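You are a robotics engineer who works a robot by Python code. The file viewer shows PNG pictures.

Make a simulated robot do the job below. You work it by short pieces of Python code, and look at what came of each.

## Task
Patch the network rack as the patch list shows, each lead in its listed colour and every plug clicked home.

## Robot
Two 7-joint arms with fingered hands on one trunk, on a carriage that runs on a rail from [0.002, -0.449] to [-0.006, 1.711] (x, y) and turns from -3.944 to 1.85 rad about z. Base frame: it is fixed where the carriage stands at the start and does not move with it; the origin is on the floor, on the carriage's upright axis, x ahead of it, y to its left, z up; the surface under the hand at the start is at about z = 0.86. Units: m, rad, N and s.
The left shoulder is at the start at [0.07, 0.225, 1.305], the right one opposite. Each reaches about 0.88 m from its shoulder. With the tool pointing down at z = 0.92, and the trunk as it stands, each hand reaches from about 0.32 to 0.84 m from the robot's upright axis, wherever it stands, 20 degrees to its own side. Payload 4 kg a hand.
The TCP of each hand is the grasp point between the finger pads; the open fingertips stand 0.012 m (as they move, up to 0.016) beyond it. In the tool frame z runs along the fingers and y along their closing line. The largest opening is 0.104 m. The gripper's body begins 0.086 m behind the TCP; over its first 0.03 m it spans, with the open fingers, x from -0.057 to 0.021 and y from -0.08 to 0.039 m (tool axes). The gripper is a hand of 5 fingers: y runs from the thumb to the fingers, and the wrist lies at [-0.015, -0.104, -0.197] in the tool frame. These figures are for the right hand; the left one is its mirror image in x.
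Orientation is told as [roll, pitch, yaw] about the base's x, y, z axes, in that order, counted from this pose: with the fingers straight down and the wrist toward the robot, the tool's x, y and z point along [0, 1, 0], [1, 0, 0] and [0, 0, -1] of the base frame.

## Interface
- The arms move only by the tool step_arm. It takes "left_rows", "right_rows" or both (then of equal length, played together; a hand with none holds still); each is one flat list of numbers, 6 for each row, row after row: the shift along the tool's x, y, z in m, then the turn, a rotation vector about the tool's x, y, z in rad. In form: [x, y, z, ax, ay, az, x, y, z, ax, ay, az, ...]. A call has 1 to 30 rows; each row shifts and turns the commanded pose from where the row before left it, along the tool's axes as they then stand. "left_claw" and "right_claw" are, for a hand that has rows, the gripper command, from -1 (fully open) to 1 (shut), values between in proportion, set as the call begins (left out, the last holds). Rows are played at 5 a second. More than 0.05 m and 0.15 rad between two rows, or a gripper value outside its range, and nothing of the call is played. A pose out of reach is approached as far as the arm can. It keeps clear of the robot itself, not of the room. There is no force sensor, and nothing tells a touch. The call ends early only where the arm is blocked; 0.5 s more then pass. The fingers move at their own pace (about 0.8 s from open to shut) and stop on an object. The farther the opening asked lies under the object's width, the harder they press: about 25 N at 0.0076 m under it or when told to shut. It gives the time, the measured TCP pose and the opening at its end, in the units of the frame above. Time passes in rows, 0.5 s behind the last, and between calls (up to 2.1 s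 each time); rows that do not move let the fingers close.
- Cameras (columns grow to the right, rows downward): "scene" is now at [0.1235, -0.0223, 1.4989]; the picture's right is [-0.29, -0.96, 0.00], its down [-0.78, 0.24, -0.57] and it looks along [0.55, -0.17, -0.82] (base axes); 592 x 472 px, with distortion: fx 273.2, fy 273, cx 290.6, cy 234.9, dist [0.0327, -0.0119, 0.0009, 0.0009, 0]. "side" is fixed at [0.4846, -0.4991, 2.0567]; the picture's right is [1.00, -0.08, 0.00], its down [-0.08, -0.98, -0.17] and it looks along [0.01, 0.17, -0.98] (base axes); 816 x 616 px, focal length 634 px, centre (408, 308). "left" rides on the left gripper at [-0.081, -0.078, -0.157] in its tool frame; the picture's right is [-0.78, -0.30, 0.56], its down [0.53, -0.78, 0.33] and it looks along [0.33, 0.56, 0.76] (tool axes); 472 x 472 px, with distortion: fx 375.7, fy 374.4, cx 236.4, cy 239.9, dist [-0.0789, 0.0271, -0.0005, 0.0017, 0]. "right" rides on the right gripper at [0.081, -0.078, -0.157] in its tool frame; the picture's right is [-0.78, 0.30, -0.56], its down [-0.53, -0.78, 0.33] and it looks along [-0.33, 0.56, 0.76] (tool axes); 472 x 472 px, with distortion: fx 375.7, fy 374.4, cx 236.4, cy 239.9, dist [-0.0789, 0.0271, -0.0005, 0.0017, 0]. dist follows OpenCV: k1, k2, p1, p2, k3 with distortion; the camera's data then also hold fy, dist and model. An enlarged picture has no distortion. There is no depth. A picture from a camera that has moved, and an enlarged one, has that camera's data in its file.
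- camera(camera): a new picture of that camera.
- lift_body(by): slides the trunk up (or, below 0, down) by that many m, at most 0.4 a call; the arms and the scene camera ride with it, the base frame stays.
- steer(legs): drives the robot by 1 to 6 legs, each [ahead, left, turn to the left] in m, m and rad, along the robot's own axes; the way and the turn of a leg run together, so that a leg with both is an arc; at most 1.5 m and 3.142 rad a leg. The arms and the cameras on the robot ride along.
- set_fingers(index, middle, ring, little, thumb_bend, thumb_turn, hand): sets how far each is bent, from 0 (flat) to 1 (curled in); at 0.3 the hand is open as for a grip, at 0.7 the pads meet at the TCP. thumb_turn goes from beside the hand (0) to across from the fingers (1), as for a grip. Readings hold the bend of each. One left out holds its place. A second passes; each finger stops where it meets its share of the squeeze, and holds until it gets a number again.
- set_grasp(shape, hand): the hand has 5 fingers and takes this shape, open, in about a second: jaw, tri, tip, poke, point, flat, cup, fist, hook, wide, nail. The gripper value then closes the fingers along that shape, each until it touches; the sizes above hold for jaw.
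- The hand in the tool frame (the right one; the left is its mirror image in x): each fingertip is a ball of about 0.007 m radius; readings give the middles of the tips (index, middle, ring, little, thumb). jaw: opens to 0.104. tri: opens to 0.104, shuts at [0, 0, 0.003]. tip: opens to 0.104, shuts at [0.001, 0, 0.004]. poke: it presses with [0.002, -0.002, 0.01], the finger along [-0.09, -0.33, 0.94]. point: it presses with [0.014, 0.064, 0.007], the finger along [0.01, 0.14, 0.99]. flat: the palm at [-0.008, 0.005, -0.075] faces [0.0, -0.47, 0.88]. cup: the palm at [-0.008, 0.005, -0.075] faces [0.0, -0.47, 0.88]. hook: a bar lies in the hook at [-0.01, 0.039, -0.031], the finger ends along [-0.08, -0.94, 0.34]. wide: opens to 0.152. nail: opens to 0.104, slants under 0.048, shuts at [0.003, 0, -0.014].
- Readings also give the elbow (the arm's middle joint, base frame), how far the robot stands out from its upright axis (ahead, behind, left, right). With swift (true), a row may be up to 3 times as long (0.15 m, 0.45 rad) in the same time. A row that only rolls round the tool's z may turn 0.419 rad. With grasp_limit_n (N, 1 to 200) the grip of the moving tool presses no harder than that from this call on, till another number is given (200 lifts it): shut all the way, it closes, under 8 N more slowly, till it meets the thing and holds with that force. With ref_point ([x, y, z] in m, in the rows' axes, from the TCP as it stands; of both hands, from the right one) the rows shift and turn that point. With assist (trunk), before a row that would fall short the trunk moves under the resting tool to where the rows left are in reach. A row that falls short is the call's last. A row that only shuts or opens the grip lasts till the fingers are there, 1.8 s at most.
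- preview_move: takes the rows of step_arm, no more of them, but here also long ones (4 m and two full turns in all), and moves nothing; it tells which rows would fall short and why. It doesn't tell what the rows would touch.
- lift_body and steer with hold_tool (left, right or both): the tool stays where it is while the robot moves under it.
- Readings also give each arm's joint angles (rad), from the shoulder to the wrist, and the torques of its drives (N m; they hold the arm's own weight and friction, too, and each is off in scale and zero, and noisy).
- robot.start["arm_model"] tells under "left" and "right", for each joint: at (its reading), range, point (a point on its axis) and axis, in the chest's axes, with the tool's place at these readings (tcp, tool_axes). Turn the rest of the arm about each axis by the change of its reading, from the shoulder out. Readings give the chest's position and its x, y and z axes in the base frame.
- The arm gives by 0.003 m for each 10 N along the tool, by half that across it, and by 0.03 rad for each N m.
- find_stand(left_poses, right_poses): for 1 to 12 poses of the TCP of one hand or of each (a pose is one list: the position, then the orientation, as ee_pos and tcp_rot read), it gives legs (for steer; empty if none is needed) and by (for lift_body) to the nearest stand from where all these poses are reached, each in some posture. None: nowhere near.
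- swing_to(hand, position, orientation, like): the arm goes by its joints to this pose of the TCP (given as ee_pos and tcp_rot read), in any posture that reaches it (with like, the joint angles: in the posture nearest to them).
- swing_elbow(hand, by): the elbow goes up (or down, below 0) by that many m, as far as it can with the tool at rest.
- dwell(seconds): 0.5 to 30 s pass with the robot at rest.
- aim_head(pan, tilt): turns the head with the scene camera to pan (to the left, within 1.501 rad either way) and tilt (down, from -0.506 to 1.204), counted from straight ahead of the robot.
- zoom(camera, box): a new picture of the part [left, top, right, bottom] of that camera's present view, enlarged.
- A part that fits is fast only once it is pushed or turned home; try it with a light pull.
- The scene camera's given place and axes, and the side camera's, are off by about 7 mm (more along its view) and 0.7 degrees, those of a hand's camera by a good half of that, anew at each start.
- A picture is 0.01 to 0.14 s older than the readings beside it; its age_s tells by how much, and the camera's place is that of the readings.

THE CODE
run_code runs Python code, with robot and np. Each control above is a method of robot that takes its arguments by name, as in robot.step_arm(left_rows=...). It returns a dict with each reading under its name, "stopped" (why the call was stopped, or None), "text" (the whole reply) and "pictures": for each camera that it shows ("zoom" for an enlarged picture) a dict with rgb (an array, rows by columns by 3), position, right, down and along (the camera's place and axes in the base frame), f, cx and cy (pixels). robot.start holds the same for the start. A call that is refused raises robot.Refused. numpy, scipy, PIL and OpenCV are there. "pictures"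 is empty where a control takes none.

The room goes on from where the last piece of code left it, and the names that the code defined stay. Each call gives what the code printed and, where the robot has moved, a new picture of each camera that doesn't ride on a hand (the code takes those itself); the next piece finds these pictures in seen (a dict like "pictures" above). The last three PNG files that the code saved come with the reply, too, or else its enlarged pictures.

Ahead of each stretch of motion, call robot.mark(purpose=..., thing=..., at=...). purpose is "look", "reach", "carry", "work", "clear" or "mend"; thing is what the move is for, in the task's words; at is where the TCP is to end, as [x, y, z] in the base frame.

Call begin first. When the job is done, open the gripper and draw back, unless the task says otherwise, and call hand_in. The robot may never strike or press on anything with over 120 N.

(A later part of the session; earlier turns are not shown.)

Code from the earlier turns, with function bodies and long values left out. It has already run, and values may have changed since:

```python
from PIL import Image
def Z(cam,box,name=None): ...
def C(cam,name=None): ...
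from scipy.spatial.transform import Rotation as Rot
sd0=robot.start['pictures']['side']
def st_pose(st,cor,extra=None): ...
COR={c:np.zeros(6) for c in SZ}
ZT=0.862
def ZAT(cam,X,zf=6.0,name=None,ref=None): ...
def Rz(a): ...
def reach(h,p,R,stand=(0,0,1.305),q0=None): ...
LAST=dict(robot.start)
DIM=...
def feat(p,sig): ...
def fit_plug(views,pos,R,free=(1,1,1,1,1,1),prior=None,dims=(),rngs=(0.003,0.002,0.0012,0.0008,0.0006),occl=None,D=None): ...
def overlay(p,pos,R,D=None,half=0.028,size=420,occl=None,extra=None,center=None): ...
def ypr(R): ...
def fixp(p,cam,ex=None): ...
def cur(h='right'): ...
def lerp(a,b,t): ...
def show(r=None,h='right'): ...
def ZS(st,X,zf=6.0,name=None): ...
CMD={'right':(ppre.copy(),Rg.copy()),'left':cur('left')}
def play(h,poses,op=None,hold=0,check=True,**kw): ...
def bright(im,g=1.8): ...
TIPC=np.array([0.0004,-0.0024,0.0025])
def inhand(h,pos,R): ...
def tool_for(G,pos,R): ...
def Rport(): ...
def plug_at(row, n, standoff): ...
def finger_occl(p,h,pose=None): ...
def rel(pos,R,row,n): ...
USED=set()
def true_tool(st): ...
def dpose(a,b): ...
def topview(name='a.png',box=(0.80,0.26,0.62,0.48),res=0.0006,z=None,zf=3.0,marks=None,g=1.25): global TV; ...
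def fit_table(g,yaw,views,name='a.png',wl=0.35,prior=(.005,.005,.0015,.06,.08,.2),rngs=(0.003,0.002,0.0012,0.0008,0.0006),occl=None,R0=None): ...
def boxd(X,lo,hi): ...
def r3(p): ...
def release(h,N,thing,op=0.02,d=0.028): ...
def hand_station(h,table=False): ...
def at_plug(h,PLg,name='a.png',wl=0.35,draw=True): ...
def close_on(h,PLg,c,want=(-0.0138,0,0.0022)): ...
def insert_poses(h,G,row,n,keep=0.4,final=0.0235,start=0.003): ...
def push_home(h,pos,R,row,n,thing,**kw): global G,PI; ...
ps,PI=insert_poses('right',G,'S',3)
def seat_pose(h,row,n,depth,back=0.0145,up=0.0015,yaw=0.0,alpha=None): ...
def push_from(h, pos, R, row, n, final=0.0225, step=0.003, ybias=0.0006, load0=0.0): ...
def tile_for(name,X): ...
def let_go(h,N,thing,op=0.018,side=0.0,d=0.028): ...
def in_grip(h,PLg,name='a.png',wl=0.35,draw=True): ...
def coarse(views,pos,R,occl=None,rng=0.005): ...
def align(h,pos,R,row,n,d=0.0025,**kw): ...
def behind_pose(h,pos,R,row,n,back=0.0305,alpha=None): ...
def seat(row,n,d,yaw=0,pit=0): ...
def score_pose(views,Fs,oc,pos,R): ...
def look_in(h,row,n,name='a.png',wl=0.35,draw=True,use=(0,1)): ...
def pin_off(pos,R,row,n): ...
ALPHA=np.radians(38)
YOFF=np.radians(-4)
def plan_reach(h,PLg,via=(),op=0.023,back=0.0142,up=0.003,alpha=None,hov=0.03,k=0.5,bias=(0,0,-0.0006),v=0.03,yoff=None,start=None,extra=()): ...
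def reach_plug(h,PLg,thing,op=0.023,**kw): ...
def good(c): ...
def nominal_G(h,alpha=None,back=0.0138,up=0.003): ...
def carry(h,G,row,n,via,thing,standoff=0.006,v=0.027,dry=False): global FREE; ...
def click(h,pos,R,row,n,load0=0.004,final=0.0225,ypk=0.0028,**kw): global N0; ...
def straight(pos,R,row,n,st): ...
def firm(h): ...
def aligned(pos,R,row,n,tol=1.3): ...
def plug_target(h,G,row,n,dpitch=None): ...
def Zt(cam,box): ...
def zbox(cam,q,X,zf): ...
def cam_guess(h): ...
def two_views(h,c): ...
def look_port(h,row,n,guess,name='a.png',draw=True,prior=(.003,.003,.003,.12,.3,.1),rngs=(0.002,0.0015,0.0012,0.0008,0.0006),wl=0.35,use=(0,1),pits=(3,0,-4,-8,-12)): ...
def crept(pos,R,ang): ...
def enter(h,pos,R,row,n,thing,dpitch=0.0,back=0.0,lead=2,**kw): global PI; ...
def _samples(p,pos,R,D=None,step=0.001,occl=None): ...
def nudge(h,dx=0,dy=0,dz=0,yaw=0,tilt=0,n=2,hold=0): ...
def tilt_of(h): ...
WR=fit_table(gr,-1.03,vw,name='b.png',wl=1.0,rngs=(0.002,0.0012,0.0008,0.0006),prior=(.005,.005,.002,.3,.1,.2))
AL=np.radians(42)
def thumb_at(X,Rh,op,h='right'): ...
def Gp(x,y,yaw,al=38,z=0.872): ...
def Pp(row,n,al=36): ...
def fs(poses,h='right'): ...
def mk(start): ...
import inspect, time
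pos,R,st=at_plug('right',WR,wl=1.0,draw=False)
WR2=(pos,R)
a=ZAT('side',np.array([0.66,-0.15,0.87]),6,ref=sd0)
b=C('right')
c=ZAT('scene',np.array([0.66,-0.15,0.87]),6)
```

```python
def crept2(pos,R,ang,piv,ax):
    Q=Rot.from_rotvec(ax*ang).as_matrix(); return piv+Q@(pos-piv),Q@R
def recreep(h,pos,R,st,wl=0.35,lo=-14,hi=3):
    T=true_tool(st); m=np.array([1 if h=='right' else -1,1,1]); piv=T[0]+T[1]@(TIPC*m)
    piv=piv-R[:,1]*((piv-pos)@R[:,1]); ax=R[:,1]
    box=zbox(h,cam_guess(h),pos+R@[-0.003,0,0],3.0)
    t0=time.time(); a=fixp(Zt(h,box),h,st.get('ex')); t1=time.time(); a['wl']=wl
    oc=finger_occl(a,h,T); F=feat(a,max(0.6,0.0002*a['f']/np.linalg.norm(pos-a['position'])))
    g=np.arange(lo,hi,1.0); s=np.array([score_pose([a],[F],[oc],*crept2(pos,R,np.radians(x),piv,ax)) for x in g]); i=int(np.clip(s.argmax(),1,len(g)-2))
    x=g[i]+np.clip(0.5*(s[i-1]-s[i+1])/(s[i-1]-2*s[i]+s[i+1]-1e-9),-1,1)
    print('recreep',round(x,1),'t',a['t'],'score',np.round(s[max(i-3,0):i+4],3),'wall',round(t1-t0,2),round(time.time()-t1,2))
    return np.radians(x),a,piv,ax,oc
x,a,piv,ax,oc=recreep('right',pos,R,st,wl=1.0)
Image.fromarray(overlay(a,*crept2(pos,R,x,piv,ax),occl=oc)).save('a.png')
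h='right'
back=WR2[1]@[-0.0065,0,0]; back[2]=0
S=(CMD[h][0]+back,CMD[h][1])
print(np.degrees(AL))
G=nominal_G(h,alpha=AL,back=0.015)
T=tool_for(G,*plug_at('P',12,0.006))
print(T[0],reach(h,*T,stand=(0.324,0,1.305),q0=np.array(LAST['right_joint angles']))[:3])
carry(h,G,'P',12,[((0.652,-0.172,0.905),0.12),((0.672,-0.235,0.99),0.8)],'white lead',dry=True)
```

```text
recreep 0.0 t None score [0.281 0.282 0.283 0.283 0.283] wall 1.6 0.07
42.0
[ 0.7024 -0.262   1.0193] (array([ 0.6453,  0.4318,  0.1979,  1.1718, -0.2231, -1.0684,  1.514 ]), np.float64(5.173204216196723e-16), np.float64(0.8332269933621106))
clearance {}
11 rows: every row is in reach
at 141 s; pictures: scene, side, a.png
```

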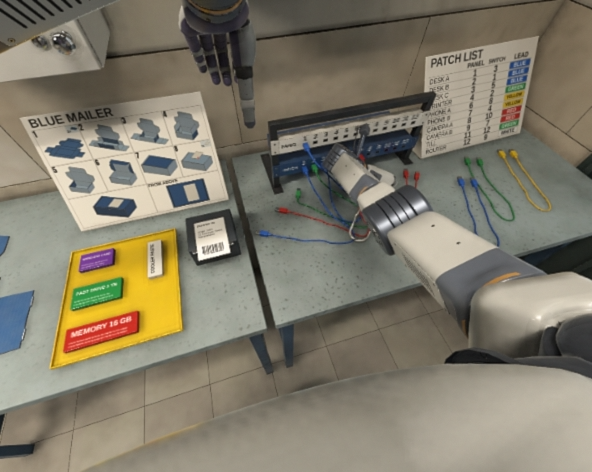

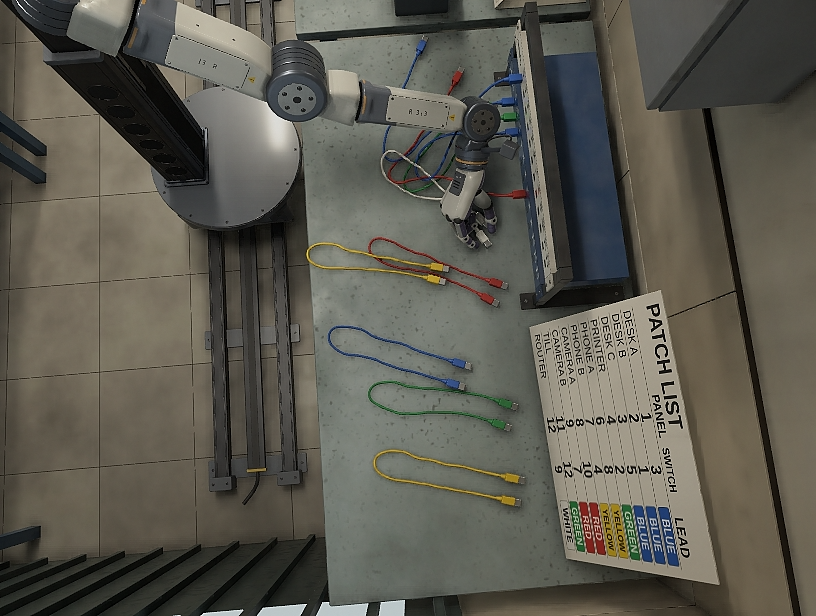

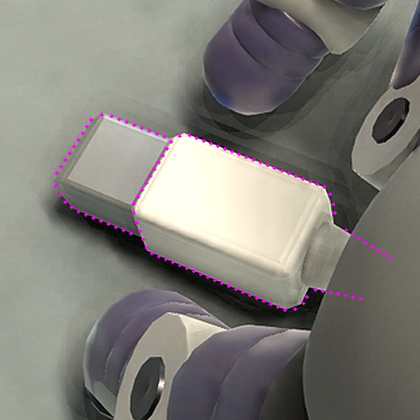

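```python
r=robot.zoom(camera='right',box=[150,250,300,400]); print({k:v for k,v in r.items() if k not in('pictures',)}); print({k:v for k,v in r['pictures']['zoom'].items() if k!='rgb'})
r=robot.camera(camera='right'); print({k:v for k,v in r.items() if k not in('pictures',)})
t0=time.time(); o=fit_plug([a],pos,R,occl=[oc],prior=(.001,.001,.001,.02,.2,.02),rngs=(0.001,0.0006)); print(time.time()-t0,o[3],np.degrees(ypr(o[1])),o[4])
Image.new('RGB',(8,8)).save('n.png')
```

```text
{'stopped': None, 'text': '3.07 times; it has an f, cx and cy of its own', '3.07 times; it has an f, cx and cy of its own': ''}
{'position': array([ 0.6909, -0.0815,  1.0442]), 'right': array([-0.827 ,  0.552 , -0.1061]), 'down': array([ 0.495 ,  0.6256, -0.6029]), 'along': array([-0.2664, -0.5511, -0.7907]), 'f': 1153.9, 'cx': 272.3, 'cy': -31.1, 'age_s': 0.099}
{'stopped': None, 'text': 'taken', 'taken': ''}
0.10879707336425781 [(0.9, 107)] [-61.0516   3.0099   1.4315] [0.0003 0.0002 0.0005 0.0162 0.019  0.0081]
at 141 s; pictures: n.png
```

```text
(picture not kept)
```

```python
h='right'
robot.mark(purpose='reach',thing='white lead',at=r3(S[0]))
play(h,[lerp(CMD[h],S,0.55),S],check=False)
pos,R,st=at_plug(h,WR2,wl=1.0,name='a.png')
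c=st['c']
if -0.0175<c[0]<-0.0125 and abs(c[1])<0.0042 and 0.0015<c[2]<0.0045:
    print('firm',firm(h))
    pos,R,st=at_plug(h,(pos,Rz(np.radians(-52))),wl=1.0,name='b.png')
a=ZAT('side',np.array([0.66,-0.15,0.87]),6,ref=sd0); Image.fromarray(bright(a['rgb'],1.3)).save('c.png')
```

```text
right 2 rows; read-cmd mm [ 0.  -0.1  0.7] mrad [ 2.5 -3.1  1.9] gap 0.0287 t 141.9
ports 0 None | pinch centre in plug frame mm [-16.    2.7   4.9] yaw diff -0.7 moved [ 0.4 -1.6  0.6] [(0.98, 109)] hand [0.88 0.49 2.37] [ 1.  -3.3  1.2]
at 142 s; pictures: scene, side, a.png, c.png
```

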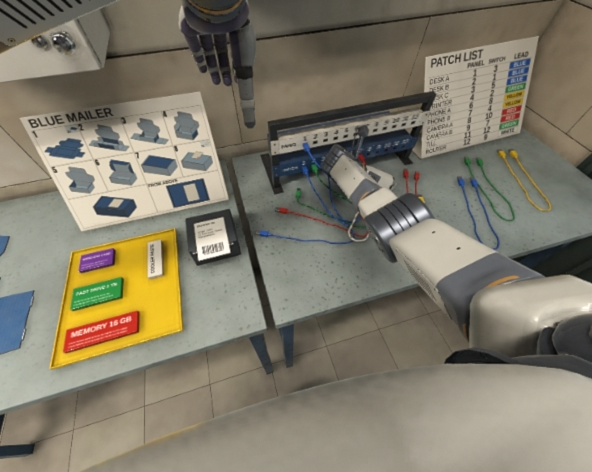

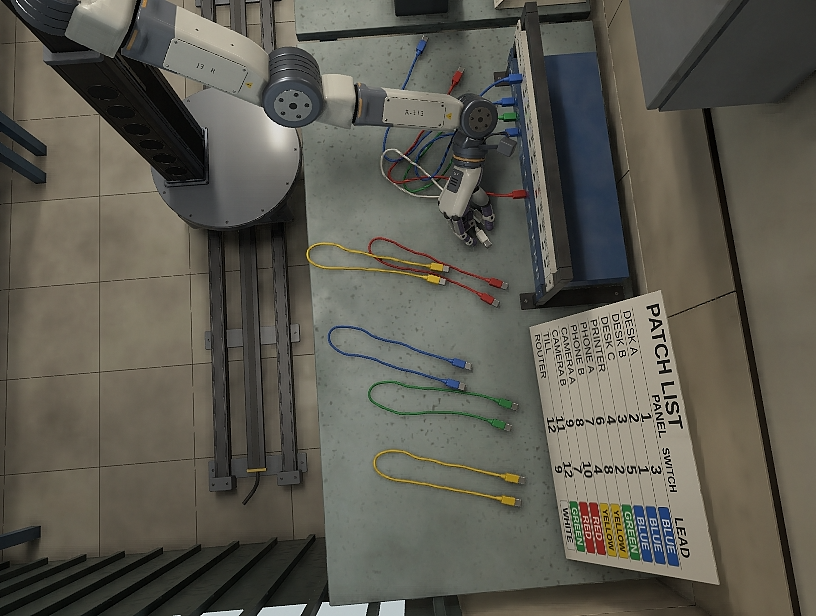

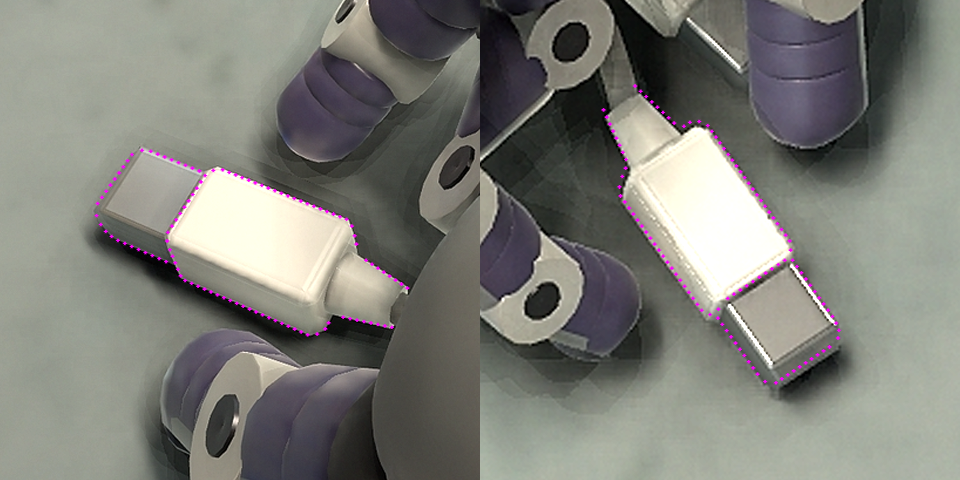

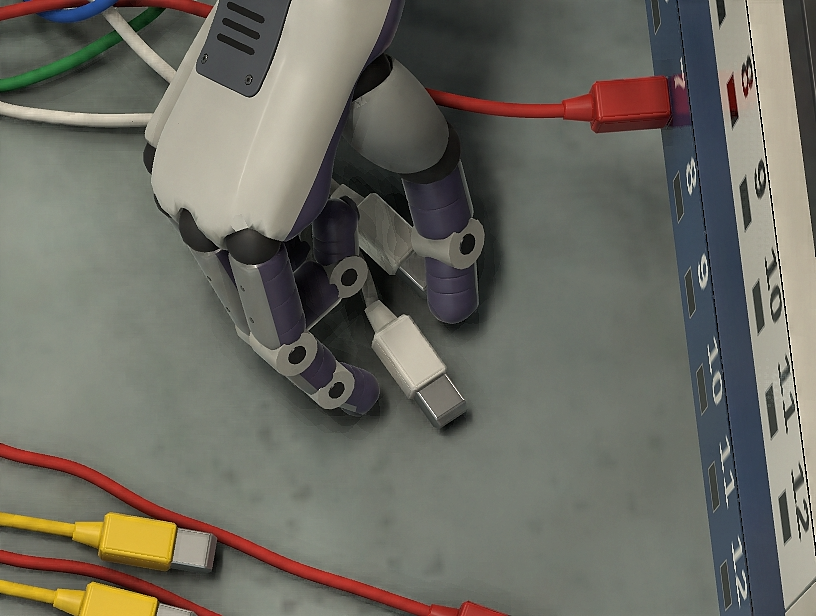

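```python
show(h=h); print(CMD[h][0],CMD[h][0]+CMD[h][1]@TIPC, cur(h)[0]+cur(h)[1]@TIPC, ZT+0.006)
T=true_tool(st); print(T[0]+T[1]@TIPC)
for i in (0,4): print(cur(h)[0]+cur(h)[1]@np.array(LAST['right_fingertips'][i]))
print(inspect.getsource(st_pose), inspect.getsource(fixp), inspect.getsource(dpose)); print(COR)
b=ZS(st,WR[0]+WR[1]@[-0.012,0,0],4); Image.fromarray(bright(b['rgb'],1.3)).resize((944,944),Image.BICUBIC).save('b.png')
```

```text
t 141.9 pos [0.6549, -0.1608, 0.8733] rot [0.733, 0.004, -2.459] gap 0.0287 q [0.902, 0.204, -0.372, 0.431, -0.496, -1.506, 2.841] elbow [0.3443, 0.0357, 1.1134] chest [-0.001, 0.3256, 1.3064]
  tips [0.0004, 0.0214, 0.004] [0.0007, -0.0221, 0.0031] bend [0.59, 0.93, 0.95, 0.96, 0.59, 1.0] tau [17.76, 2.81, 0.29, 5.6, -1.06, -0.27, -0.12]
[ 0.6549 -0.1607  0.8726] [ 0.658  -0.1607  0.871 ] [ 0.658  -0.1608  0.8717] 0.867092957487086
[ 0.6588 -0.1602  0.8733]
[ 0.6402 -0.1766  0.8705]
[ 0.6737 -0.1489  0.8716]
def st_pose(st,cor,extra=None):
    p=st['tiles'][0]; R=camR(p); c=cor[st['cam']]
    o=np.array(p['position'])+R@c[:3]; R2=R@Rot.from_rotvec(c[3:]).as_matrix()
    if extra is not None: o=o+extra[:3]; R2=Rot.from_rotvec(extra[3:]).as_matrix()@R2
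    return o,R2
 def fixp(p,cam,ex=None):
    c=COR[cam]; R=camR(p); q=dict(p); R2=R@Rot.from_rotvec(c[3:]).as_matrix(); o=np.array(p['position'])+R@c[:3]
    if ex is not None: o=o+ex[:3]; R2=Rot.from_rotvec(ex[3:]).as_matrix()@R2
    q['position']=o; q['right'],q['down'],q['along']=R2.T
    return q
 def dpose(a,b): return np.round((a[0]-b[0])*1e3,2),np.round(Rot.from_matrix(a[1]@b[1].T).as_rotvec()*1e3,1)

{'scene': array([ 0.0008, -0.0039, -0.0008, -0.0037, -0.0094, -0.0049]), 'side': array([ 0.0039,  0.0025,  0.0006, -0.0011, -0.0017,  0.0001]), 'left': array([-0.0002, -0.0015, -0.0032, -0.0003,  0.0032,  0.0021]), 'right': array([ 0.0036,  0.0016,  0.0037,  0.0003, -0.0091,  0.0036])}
at 142 s; pictures: b.png
```

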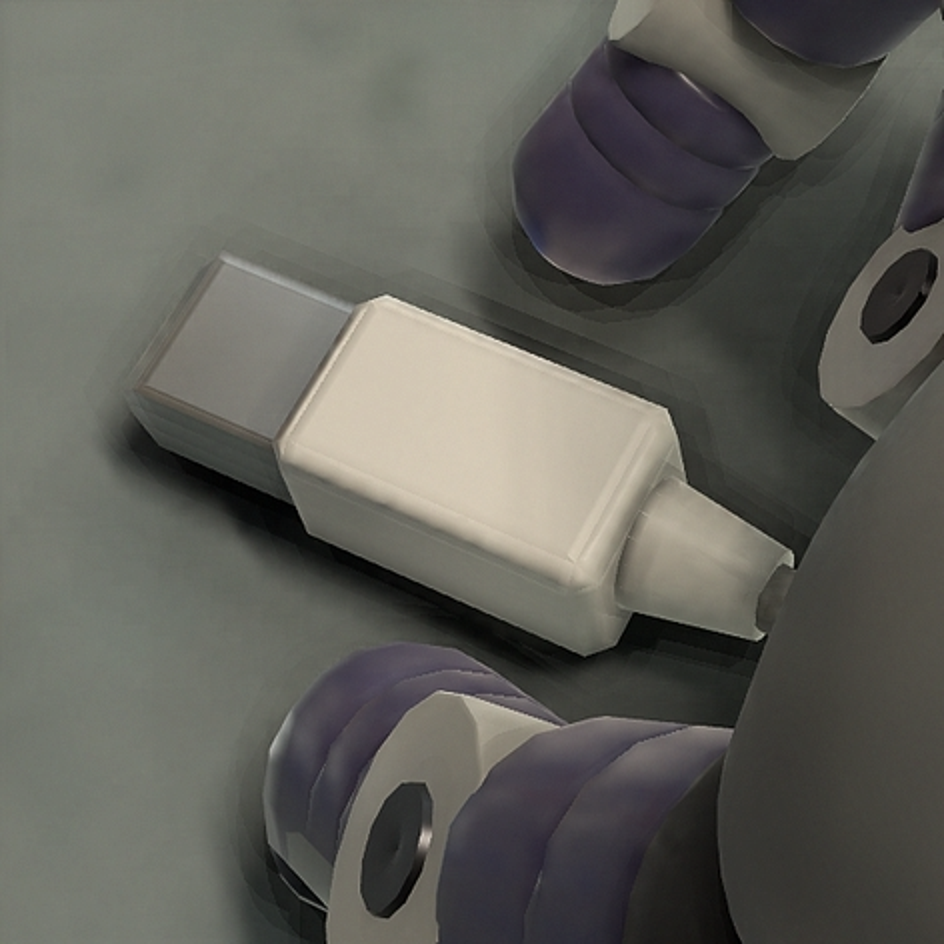

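```python
S2=(CMD[h][0]+[0.0004,-0.0005,-0.0017],CMD[h][1])
robot.mark(purpose='reach',thing='white lead',at=r3(S2[0]))
play(h,[S2],check=False)
print(cur(h)[0]+cur(h)[1]@TIPC)
print('firm',firm(h))
pos,R,st=at_plug(h,(pos,Rz(np.radians(-53))),wl=1.0,name='b.png')
a=ZAT('side',np.array([0.66,-0.15,0.87]),6,ref=sd0); Image.fromarray(bright(a['rgb'],1.3)).save('c.png')
```

```text
right 1 rows; read-cmd mm [-0.7 -0.1  0.9] mrad [ 0.8 -5.7  0.9] gap 0.0287 t 142.6
[ 0.6577 -0.1613  0.8702]
right 1 rows; read-cmd mm [-0.8 -0.   1. ] mrad [ 0.8 -5.7  0.9] gap 0.0118 t 143.3
t 143.8 pos [0.6546, -0.1611, 0.8718] rot [0.736, 0.005, -2.46] gap 0.0068 q [0.913, 0.201, -0.374, 0.401, -0.497, -1.489, 2.85] elbow [0.3441, 0.038, 1.1162] chest [-0.0011, 0.3258, 1.3064]
  tips [0.0007, 0.0106, 0.0038] [0.0011, -0.0139, 0.0034] bend [0.67, 0.95, 0.97, 0.98, 0.66, 1.0] tau [17.28, 2.41, -0.47, 5.29, -0.82, -0.32, -0.15]
firm True
ports 0 None | pinch centre in plug frame mm [-13.5   3.7   0.9] yaw diff -3.2 moved [-0.6  1.4  0.1] [(0.5, 76)] hand [ 0.83  0.56 -0.35] [ 2.5 -3.2  0.9]
at 144 s; pictures: scene, side, b.png, c.png
```

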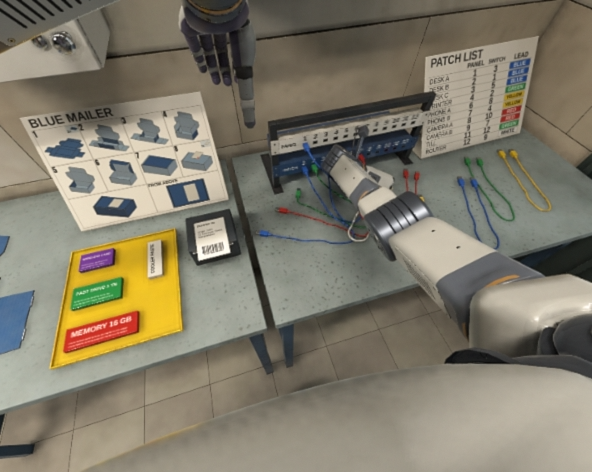

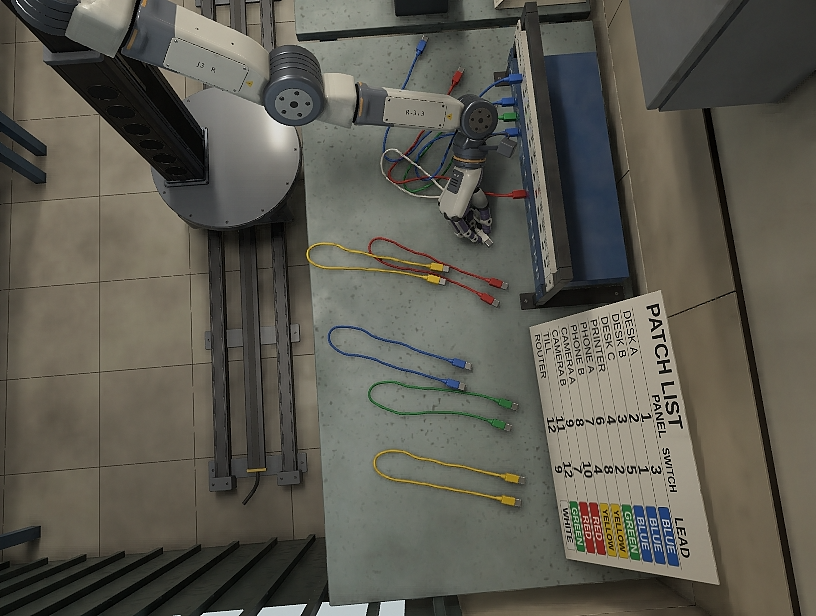

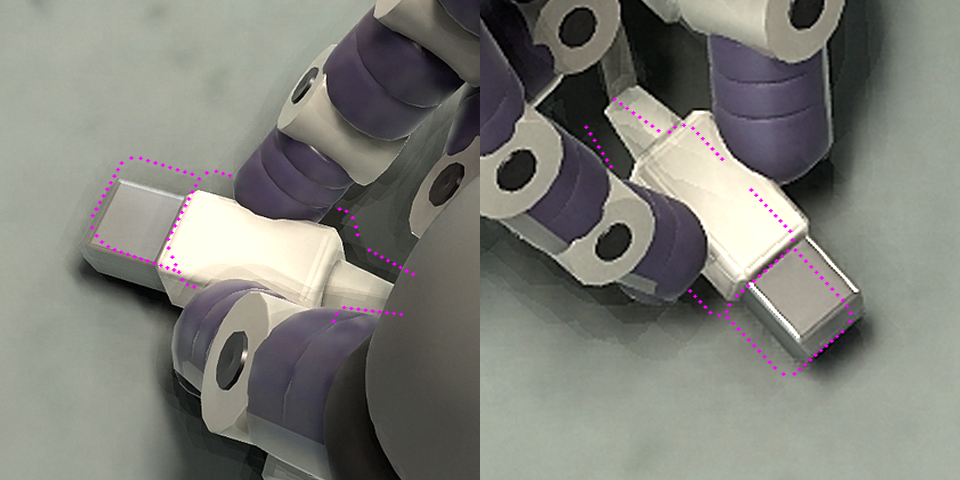

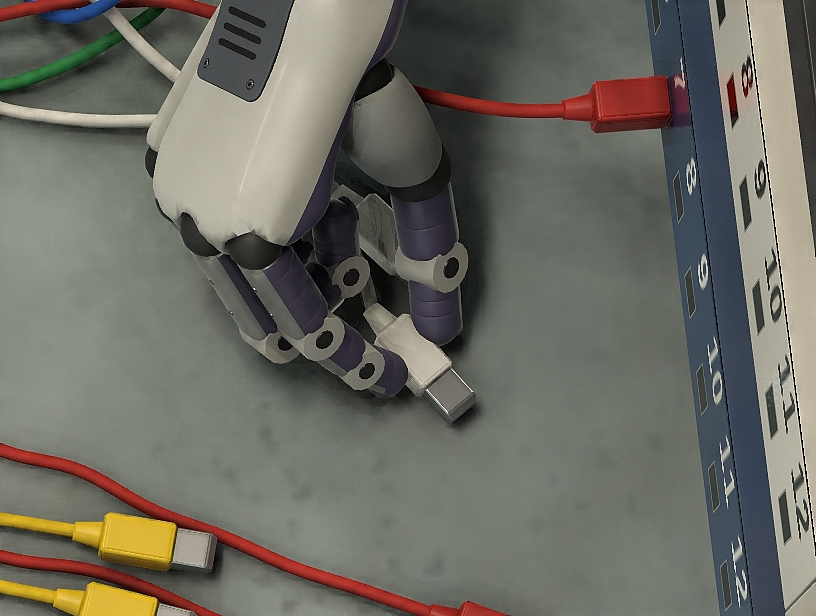

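```python
hv_,sv_=st['views']; oc=[finger_occl(p,h) for p in (hv_,sv_)]
Tt=true_tool(st); cen=Tt[0]+Tt[1]@TIPC
R0=Rz(np.radians(-48)); g=cen+R0@[0.015,0,0]; g[2]=ZT+0.006
g=coarse([hv_,sv_],g,R0,occl=oc)
pos,R=fit_table(g,np.radians(-48),[hv_,sv_],wl=1.0,occl=oc,name='a.png')
print(np.round(R.T@(cen-pos)*1e3,1))
G=inhand(h,pos,R); G0=nominal_G(h,alpha=AL,back=0.015); print(G[0],G0[0],np.degrees(Rot.from_matrix(G0[1].T@G[1]).as_rotvec()))
```

```text
plug [ 0.6667 -0.1731  0.8662] h 5.1 ypr [-54.    0.9  -0. ] [(0.79, 78), (0.96, 81)]
[-14.6   1.2   2.5]
[ 0.0091 -0.0014  0.0145] [ 0.0095 -0.0004  0.0148] [ 0.0089  0.9039 -3.0049]
at 144 s; pictures: a.png
```

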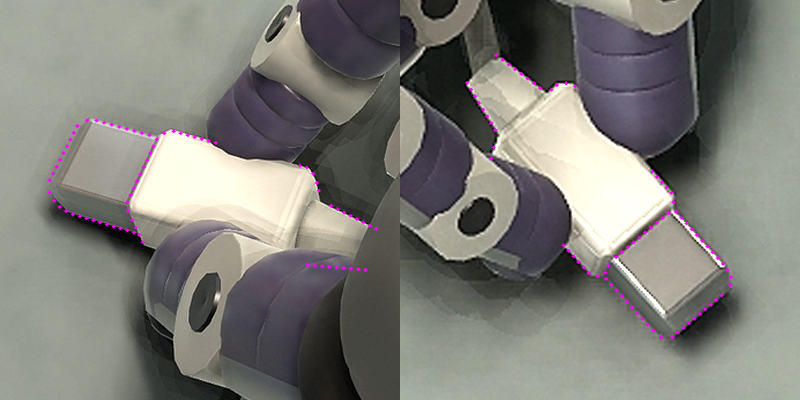

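```python
def refit_p(h,pos,R,st,wl=0.35):
    T=true_tool(st); m=np.array([1 if h=='right' else -1,1,1]); piv=T[0]+T[1]@(TIPC*m); piv=piv-R[:,1]*((piv-pos)@R[:,1]); ax=R[:,1]
    c=pos+R@[-0.003,0,0]
    vw=[fixp(Zt('side',zbox('side',fixp(sd0,'side'),c,6)),'side'),fixp(Zt(h,zbox(h,cam_guess(h),c,3.0)),h,st.get('ex'))][::-1]
    for p in vw: p['wl']=wl
    oc=[finger_occl(p,h,T) for p in vw]; best=None
    for x in (0,-4,-8):
        p2,R2,D,info,sd=fit_plug(vw,*crept2(pos,R,np.radians(x),piv,ax),occl=oc,prior=(.001,.001,.001,.04,.15,.04),rngs=(0.0012,0.0008,0.0006)); sc=sum(a for a,b in info)
        if best is None or sc>best[0]: best=(sc,p2,R2,info)
    return best[1],best[2],best[3],piv,ax,vw,oc
def start_P(h,n,thing,guess=None,wl=0.35,maxlat=4.0):
    global DBG
    pos,R,st=look_port(h,'P',n,guess or plug_at('P',n,0.006),wl=wl,name='a.png',pits=(2,-3,-8,-13))
    pA=np.degrees(ypr(Rport().T@R)[1])
    p2,R2,info,piv,ax,vw,oc=refit_p(h,pos,R,st,wl); pB=np.degrees(ypr(Rport().T@R2)[1]); DBG=(pos,R,st,p2,R2,vw,oc)
    more=float(np.clip(0.8*(pB-pA) if pB-pA<-0.8 else 0.45*min(pB,0),-5,0))
    print('second',*rel(p2,R2,'P',n),info,'more',round(more,1))
    p3,R3=crept2(p2,R2,np.radians(more),piv,ax); t,a=rel(p3,R3,'P',n)
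    if min(i[0] for i in info)<0.55 or abs(t[1])>maxlat or abs(a[0])>7 or abs(a[2])>9 or a[1]<-20: print('NOT entering'); return p2,R2,None
    dp=float(np.clip(-4-a[1],0,10)); print('predicted',t,a,'dpitch',dp)
    return enter(h,p3,R3,'P',n,thing,dpitch=np.radians(dp),back=np.radians(max(0,dp-4)),lead=3,name='b.png',wl=wl)
G=(0.5*(G[0]+G0[0]),lerp((G[0],G[1]),G0,0.5)[1])
carry(h,G,'P',12,[((0.651,-0.163,0.903),0.08),((0.672,-0.232,0.992),0.8)],'white lead')
pos,R,st=start_P(h,12,'white lead',wl=1.0)
```

```text
clearance {}
right 12 rows; read-cmd mm [-0.1  0.2  2.6] mrad [-0.8 -2.1  2. ] gap 0.0066 t 146.8
t 146.8 pos [0.7025, -0.2627, 1.0206] rot [0.743, -0.001, -1.54] gap 0.0066 q [0.66, 0.745, -0.304, 1.164, 0.101, -1.052, 1.861] elbow [0.2386, -0.127, 1.1183] chest [-0.001, 0.3257, 1.3067]
  tips [0.0022, 0.0091, 0.0037] [-0.0022, -0.013, 0.0033] bend [0.67, 1.0, 1.0, 1.0, 0.66, 1.0] tau [14.58, 9.6, 4.39, 5.77, -0.97, 0.79, -0.08]
P12 t=None,None: ports 5 rms 0.2 | tip mm, ypr deg [-7.19  4.   -0.61] [ 8.1 -0.8 -4.5] [(0.9, 80), (0.91, 75)] hand [0.09 0.96 1.03] pinch [-13.5   1.5   3.9]
second [-7.21  3.98 -0.79] [ 8.   0.  -4.6] [(0.89, 81), (0.97, 74)] more 0.0
NOT entering
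at 147 s; pictures: scene, side, a.png
```

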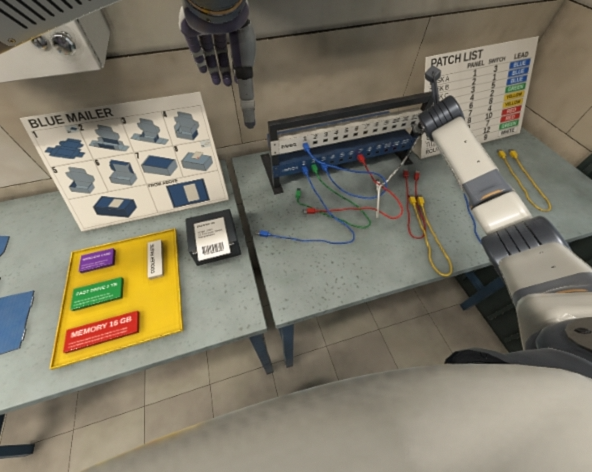

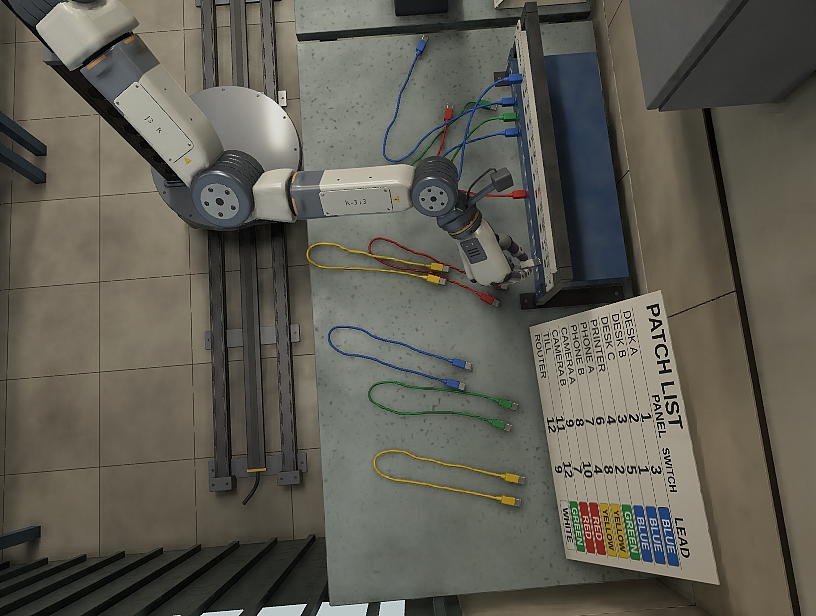

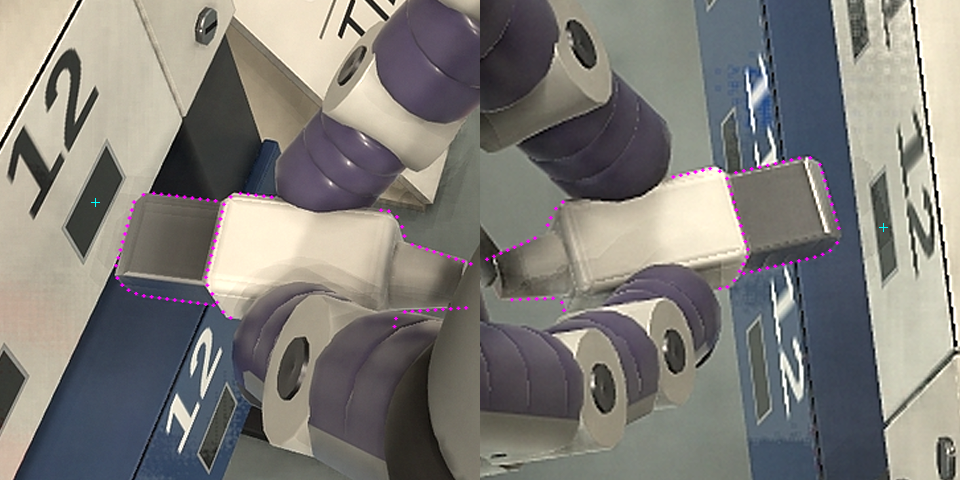

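```python
a=Z('scene',[280,120,440,248]); Image.fromarray(bright(a['rgb'],1.25)).resize((1184,944),Image.BICUBIC).save('a.png')
b=C('right'); Image.fromarray(bright(b['rgb'],1.25)).resize((944,944),Image.BICUBIC).save('b.png')
c=C('left'); print(c['along'])
topview('c.png')
```

```text
[ 0.5567  0.3329 -0.7611]
at 147 s; pictures: a.png, b.png, c.png
```

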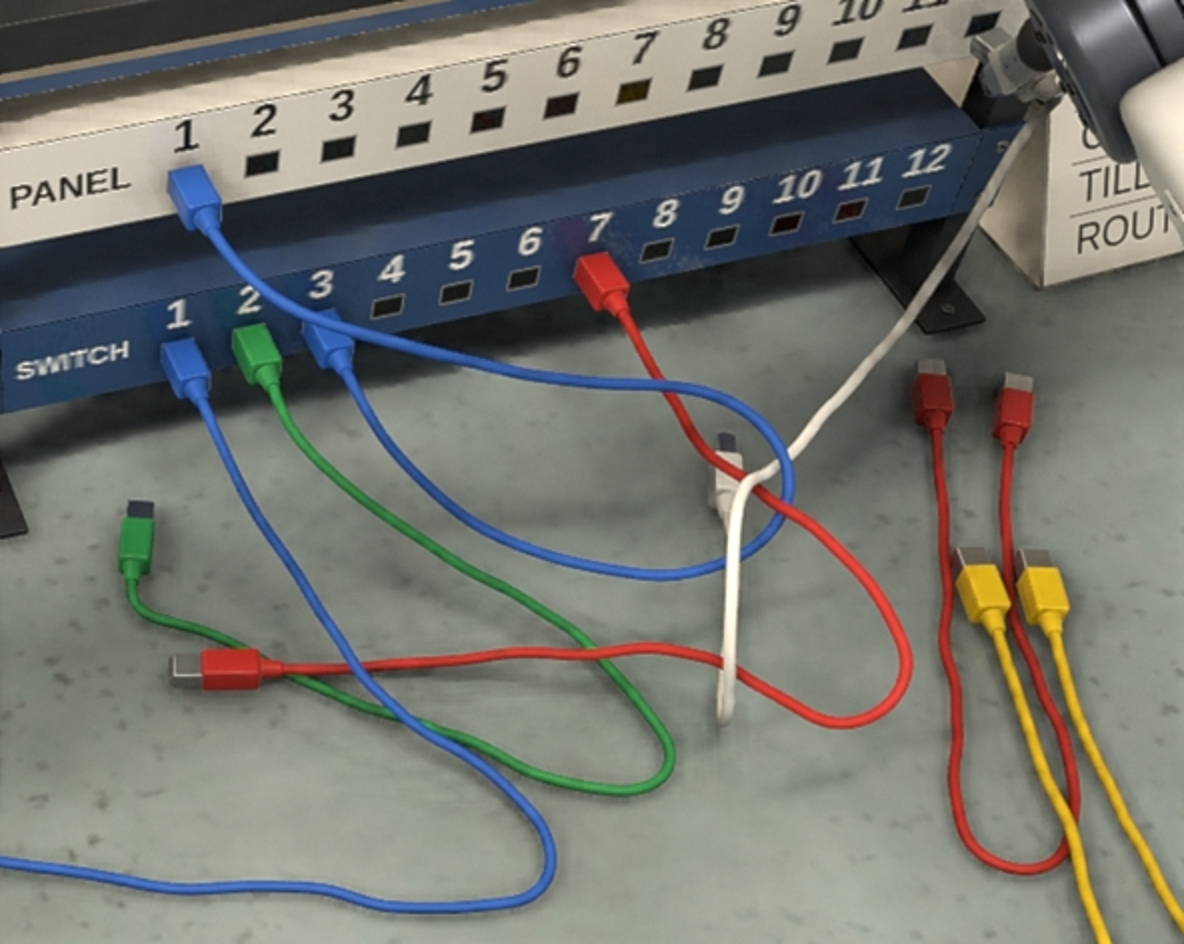

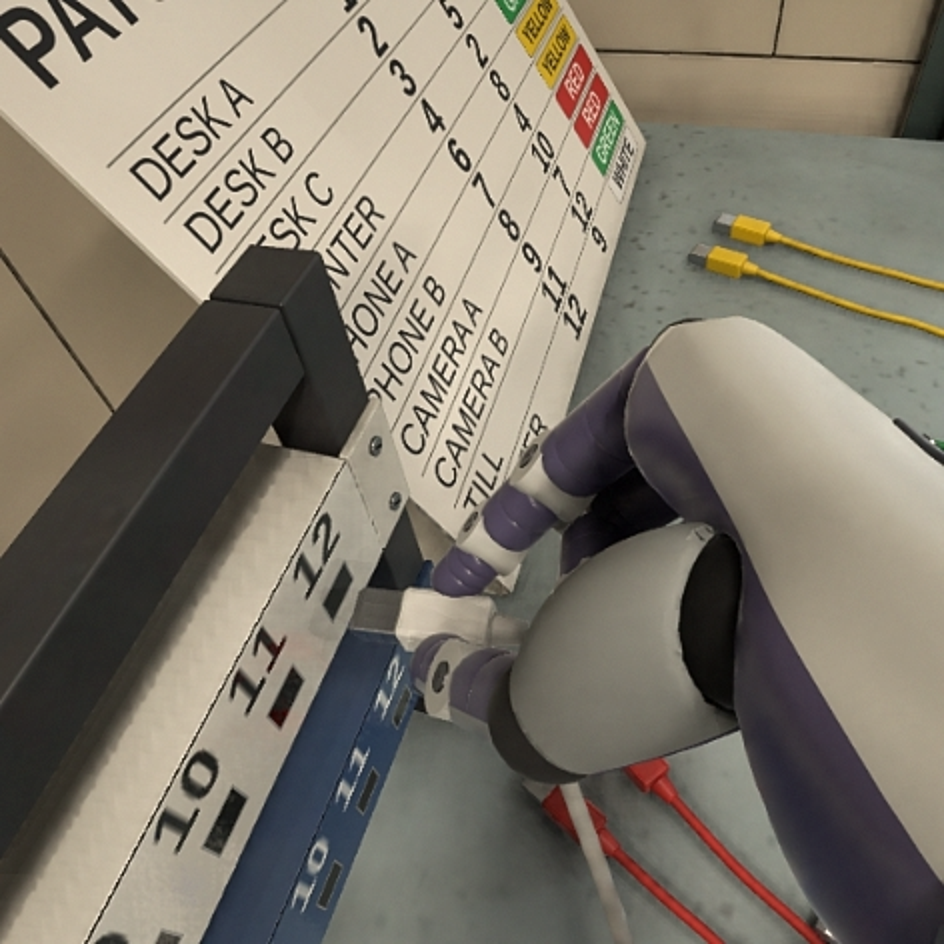

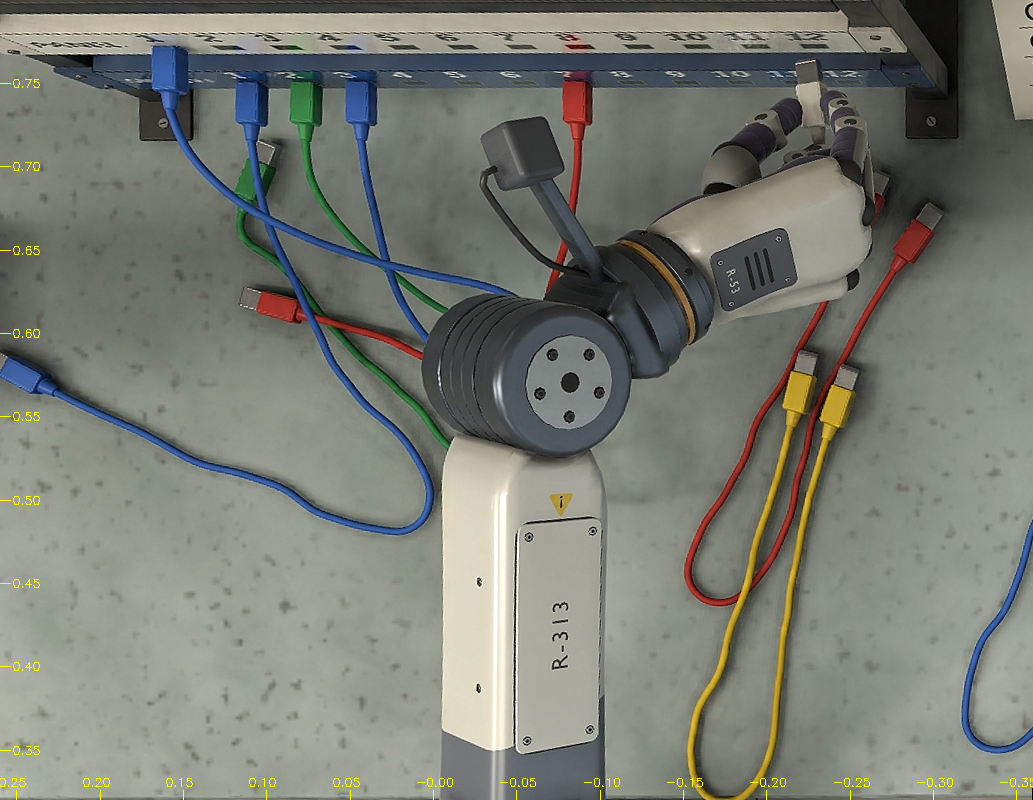

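```python
pos,R,st=look_port(h,'P',12,(pos,R),wl=1.0,name='a.png',pits=(0,-5))
t,a=rel(pos,R,'P',12)
if abs(a[1])<8:
    robot.mark(purpose='carry',thing='white lead',at=r3(CMD[h][0]+[0.004,0,0]))
    pos,R,st=align(h,pos,R,'P',12,d=0.003,wl=1.0,name='b.png',pits=(2,-3,-7)); show(h=h)
    if aligned(pos,R,'P',12):
        pos,R,st=enter(h,pos,R,'P',12,'white lead',wl=1.0,name='c.png',lead=1); show(h=h)
```

```text
P12 t=None,None: ports 5 rms 0.2 | tip mm, ypr deg [-7.21  3.98 -0.79] [ 8.   0.1 -4.6] [(0.89, 81), (0.97, 74)] hand [0.09 0.96 1.03] pinch [-13.5   1.5   3.7]
right 3 rows; read-cmd mm [-0.  -1.1  1.5] mrad [0.5 0.8 7.3] gap 0.0067 t 147.7
P12 t=None,None: ports 5 rms 0.43 | tip mm, ypr deg [-2.79  0.04 -0.08] [ 0.4 -0.5 -1.2] [(0.89, 80), (0.96, 77)] hand [0.37 0.89 1.15] pinch [-13.5   1.6   4.1]
t 147.7 pos [0.7063, -0.2643, 1.0202] rot [0.733, 0.063, -1.674] gap 0.0067 q [0.728, 0.684, -0.295, 1.1, 0.042, -1.155, 1.944] elbow [0.2594, -0.112, 1.1169] chest [-0.0011, 0.3256, 1.3068]
  tips [0.0022, 0.0091, 0.0037] [-0.0022, -0.013, 0.0033] bend [0.67, 1.0, 1.0, 1.0, 0.66, 1.0] tau [16.18, 7.31, 3.09, 5.63, -0.96, 0.56, -0.12]
clearance {'panel': (3.0, 2, 6), 'postR': (8.5, 2, 0)}
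right 7 rows; read-cmd mm [-3.2 -2.7  2.9] mrad [-3.   5.2 -5.4] gap 0.0044 t 149.6
P12 in: tip,ypr [13.24 -0.1   0.36] [-0.1 -3.6 -0.3] [(0.63, 57), (0.48, 56)] ports 5 hand [-4.55 -1.43  3.58] force [12.6  2.2 -3.3] index u,w [-22.1   5.5] thumb u,w [-26.5   2.4]
t 149.6 pos [0.7159, -0.2649, 1.0204] rot [0.729, 0.059, -1.687] gap 0.0044 q [0.77, 0.66, -0.307, 1.035, 0.017, -1.14, 1.944] elbow [0.2718, -0.1059, 1.1244] chest [-0.0032, 0.3253, 1.3053]
  tips [0.0006, 0.0095, 0.0034] [-0.0076, -0.0115, 0.0024] bend [0.67, 1.0, 1.0, 1.0, 0.66, 1.0] tau [16.89, 3.96, 2.11, 6.75, -0.1, 1.84, -0.02]
at 150 s; pictures: scene, side, a.png, b.png, c.png
```

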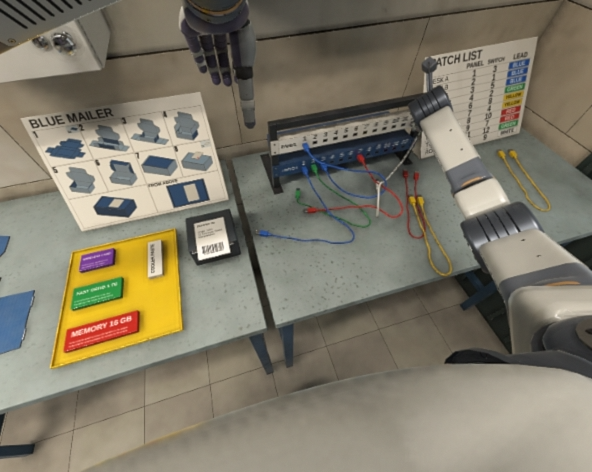

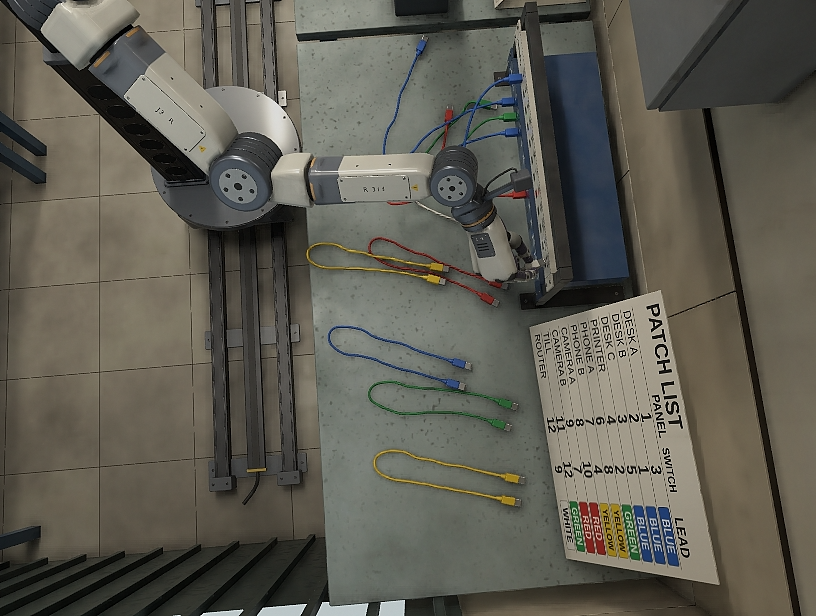

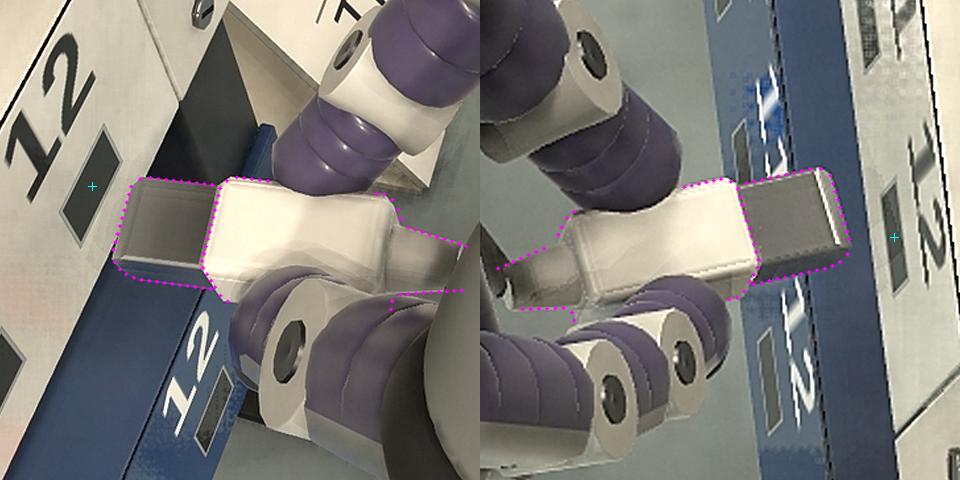

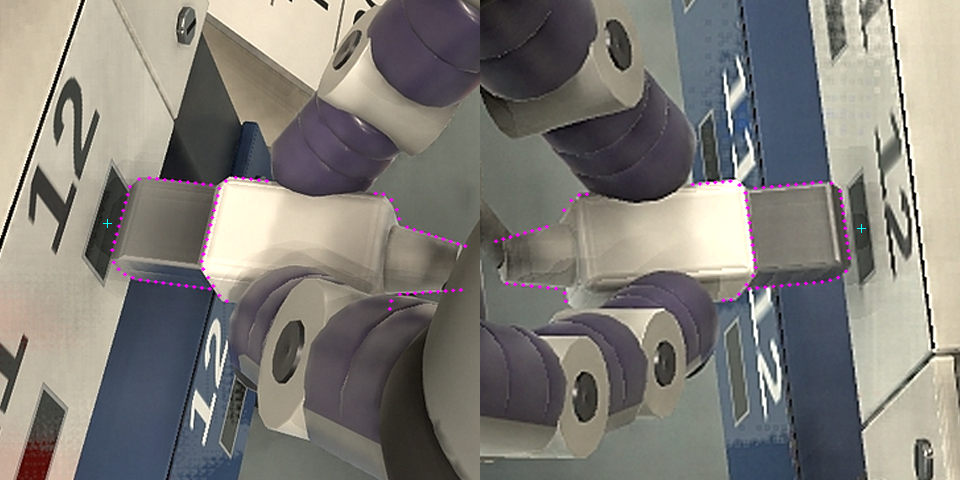

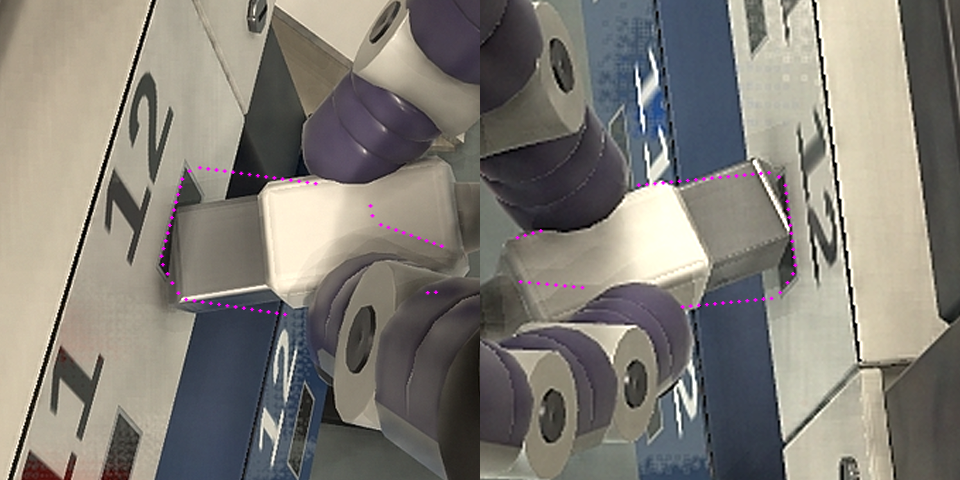

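```python
P2=PI(0.004)
robot.mark(purpose='mend',thing='white lead',at=r3(P2[0]))
play(h,[lerp(CMD[h],P2,0.35),lerp(CMD[h],P2,0.75),P2],check=False); show(h=h)
g=plug_at('P',12,0.004)
t=LAST['right_fingertips']; sh=np.degrees(np.arctan2(t[0][0]-t[4][0],t[0][1]-t[4][1])); print('shear',sh)
yw=np.radians((sh-11.3)*0.75); piv=g[0]+g[1]@[-0.0135,0,0]; R0=Rz(yw)@g[1]
pos,R,st=look_port(h,'P',12,(piv+R0@[0.0135,0,0],R0),wl=1.0,name='a.png',pits=(6,2,-3,-8))
```

```text
right 3 rows; read-cmd mm [ 0.2  0.5 -0.4] mrad [-1.6 -0.  -2.7] gap 0.0056 t 150.8
t 150.8 pos [0.7053, -0.2627, 1.0184] rot [0.734, 0.061, -1.684] gap 0.0056 q [0.719, 0.681, -0.286, 1.11, 0.031, -1.166, 1.951] elbow [0.2597, -0.1102, 1.1144] chest [-0.0011, 0.3258, 1.306]
  tips [0.0004, 0.0095, 0.0041] [0.004, -0.0143, 0.0027] bend [0.67, 1.0, 1.0, 1.0, 0.66, 1.0] tau [15.64, 8.41, 3.61, 6.0, -0.9, 0.78, -0.12]
shear -8.601384858714896
P12 t=None,None: ports 5 rms 0.67 | tip mm, ypr deg [-4.1  -7.39  1.57] [-18.5  -1.7  15.9] [(0.81, 69), (0.85, 87)] hand [-0.15  1.44  0.05] pinch [-15.6   0.9   1.8]
at 151 s; pictures: scene, side, a.png
```

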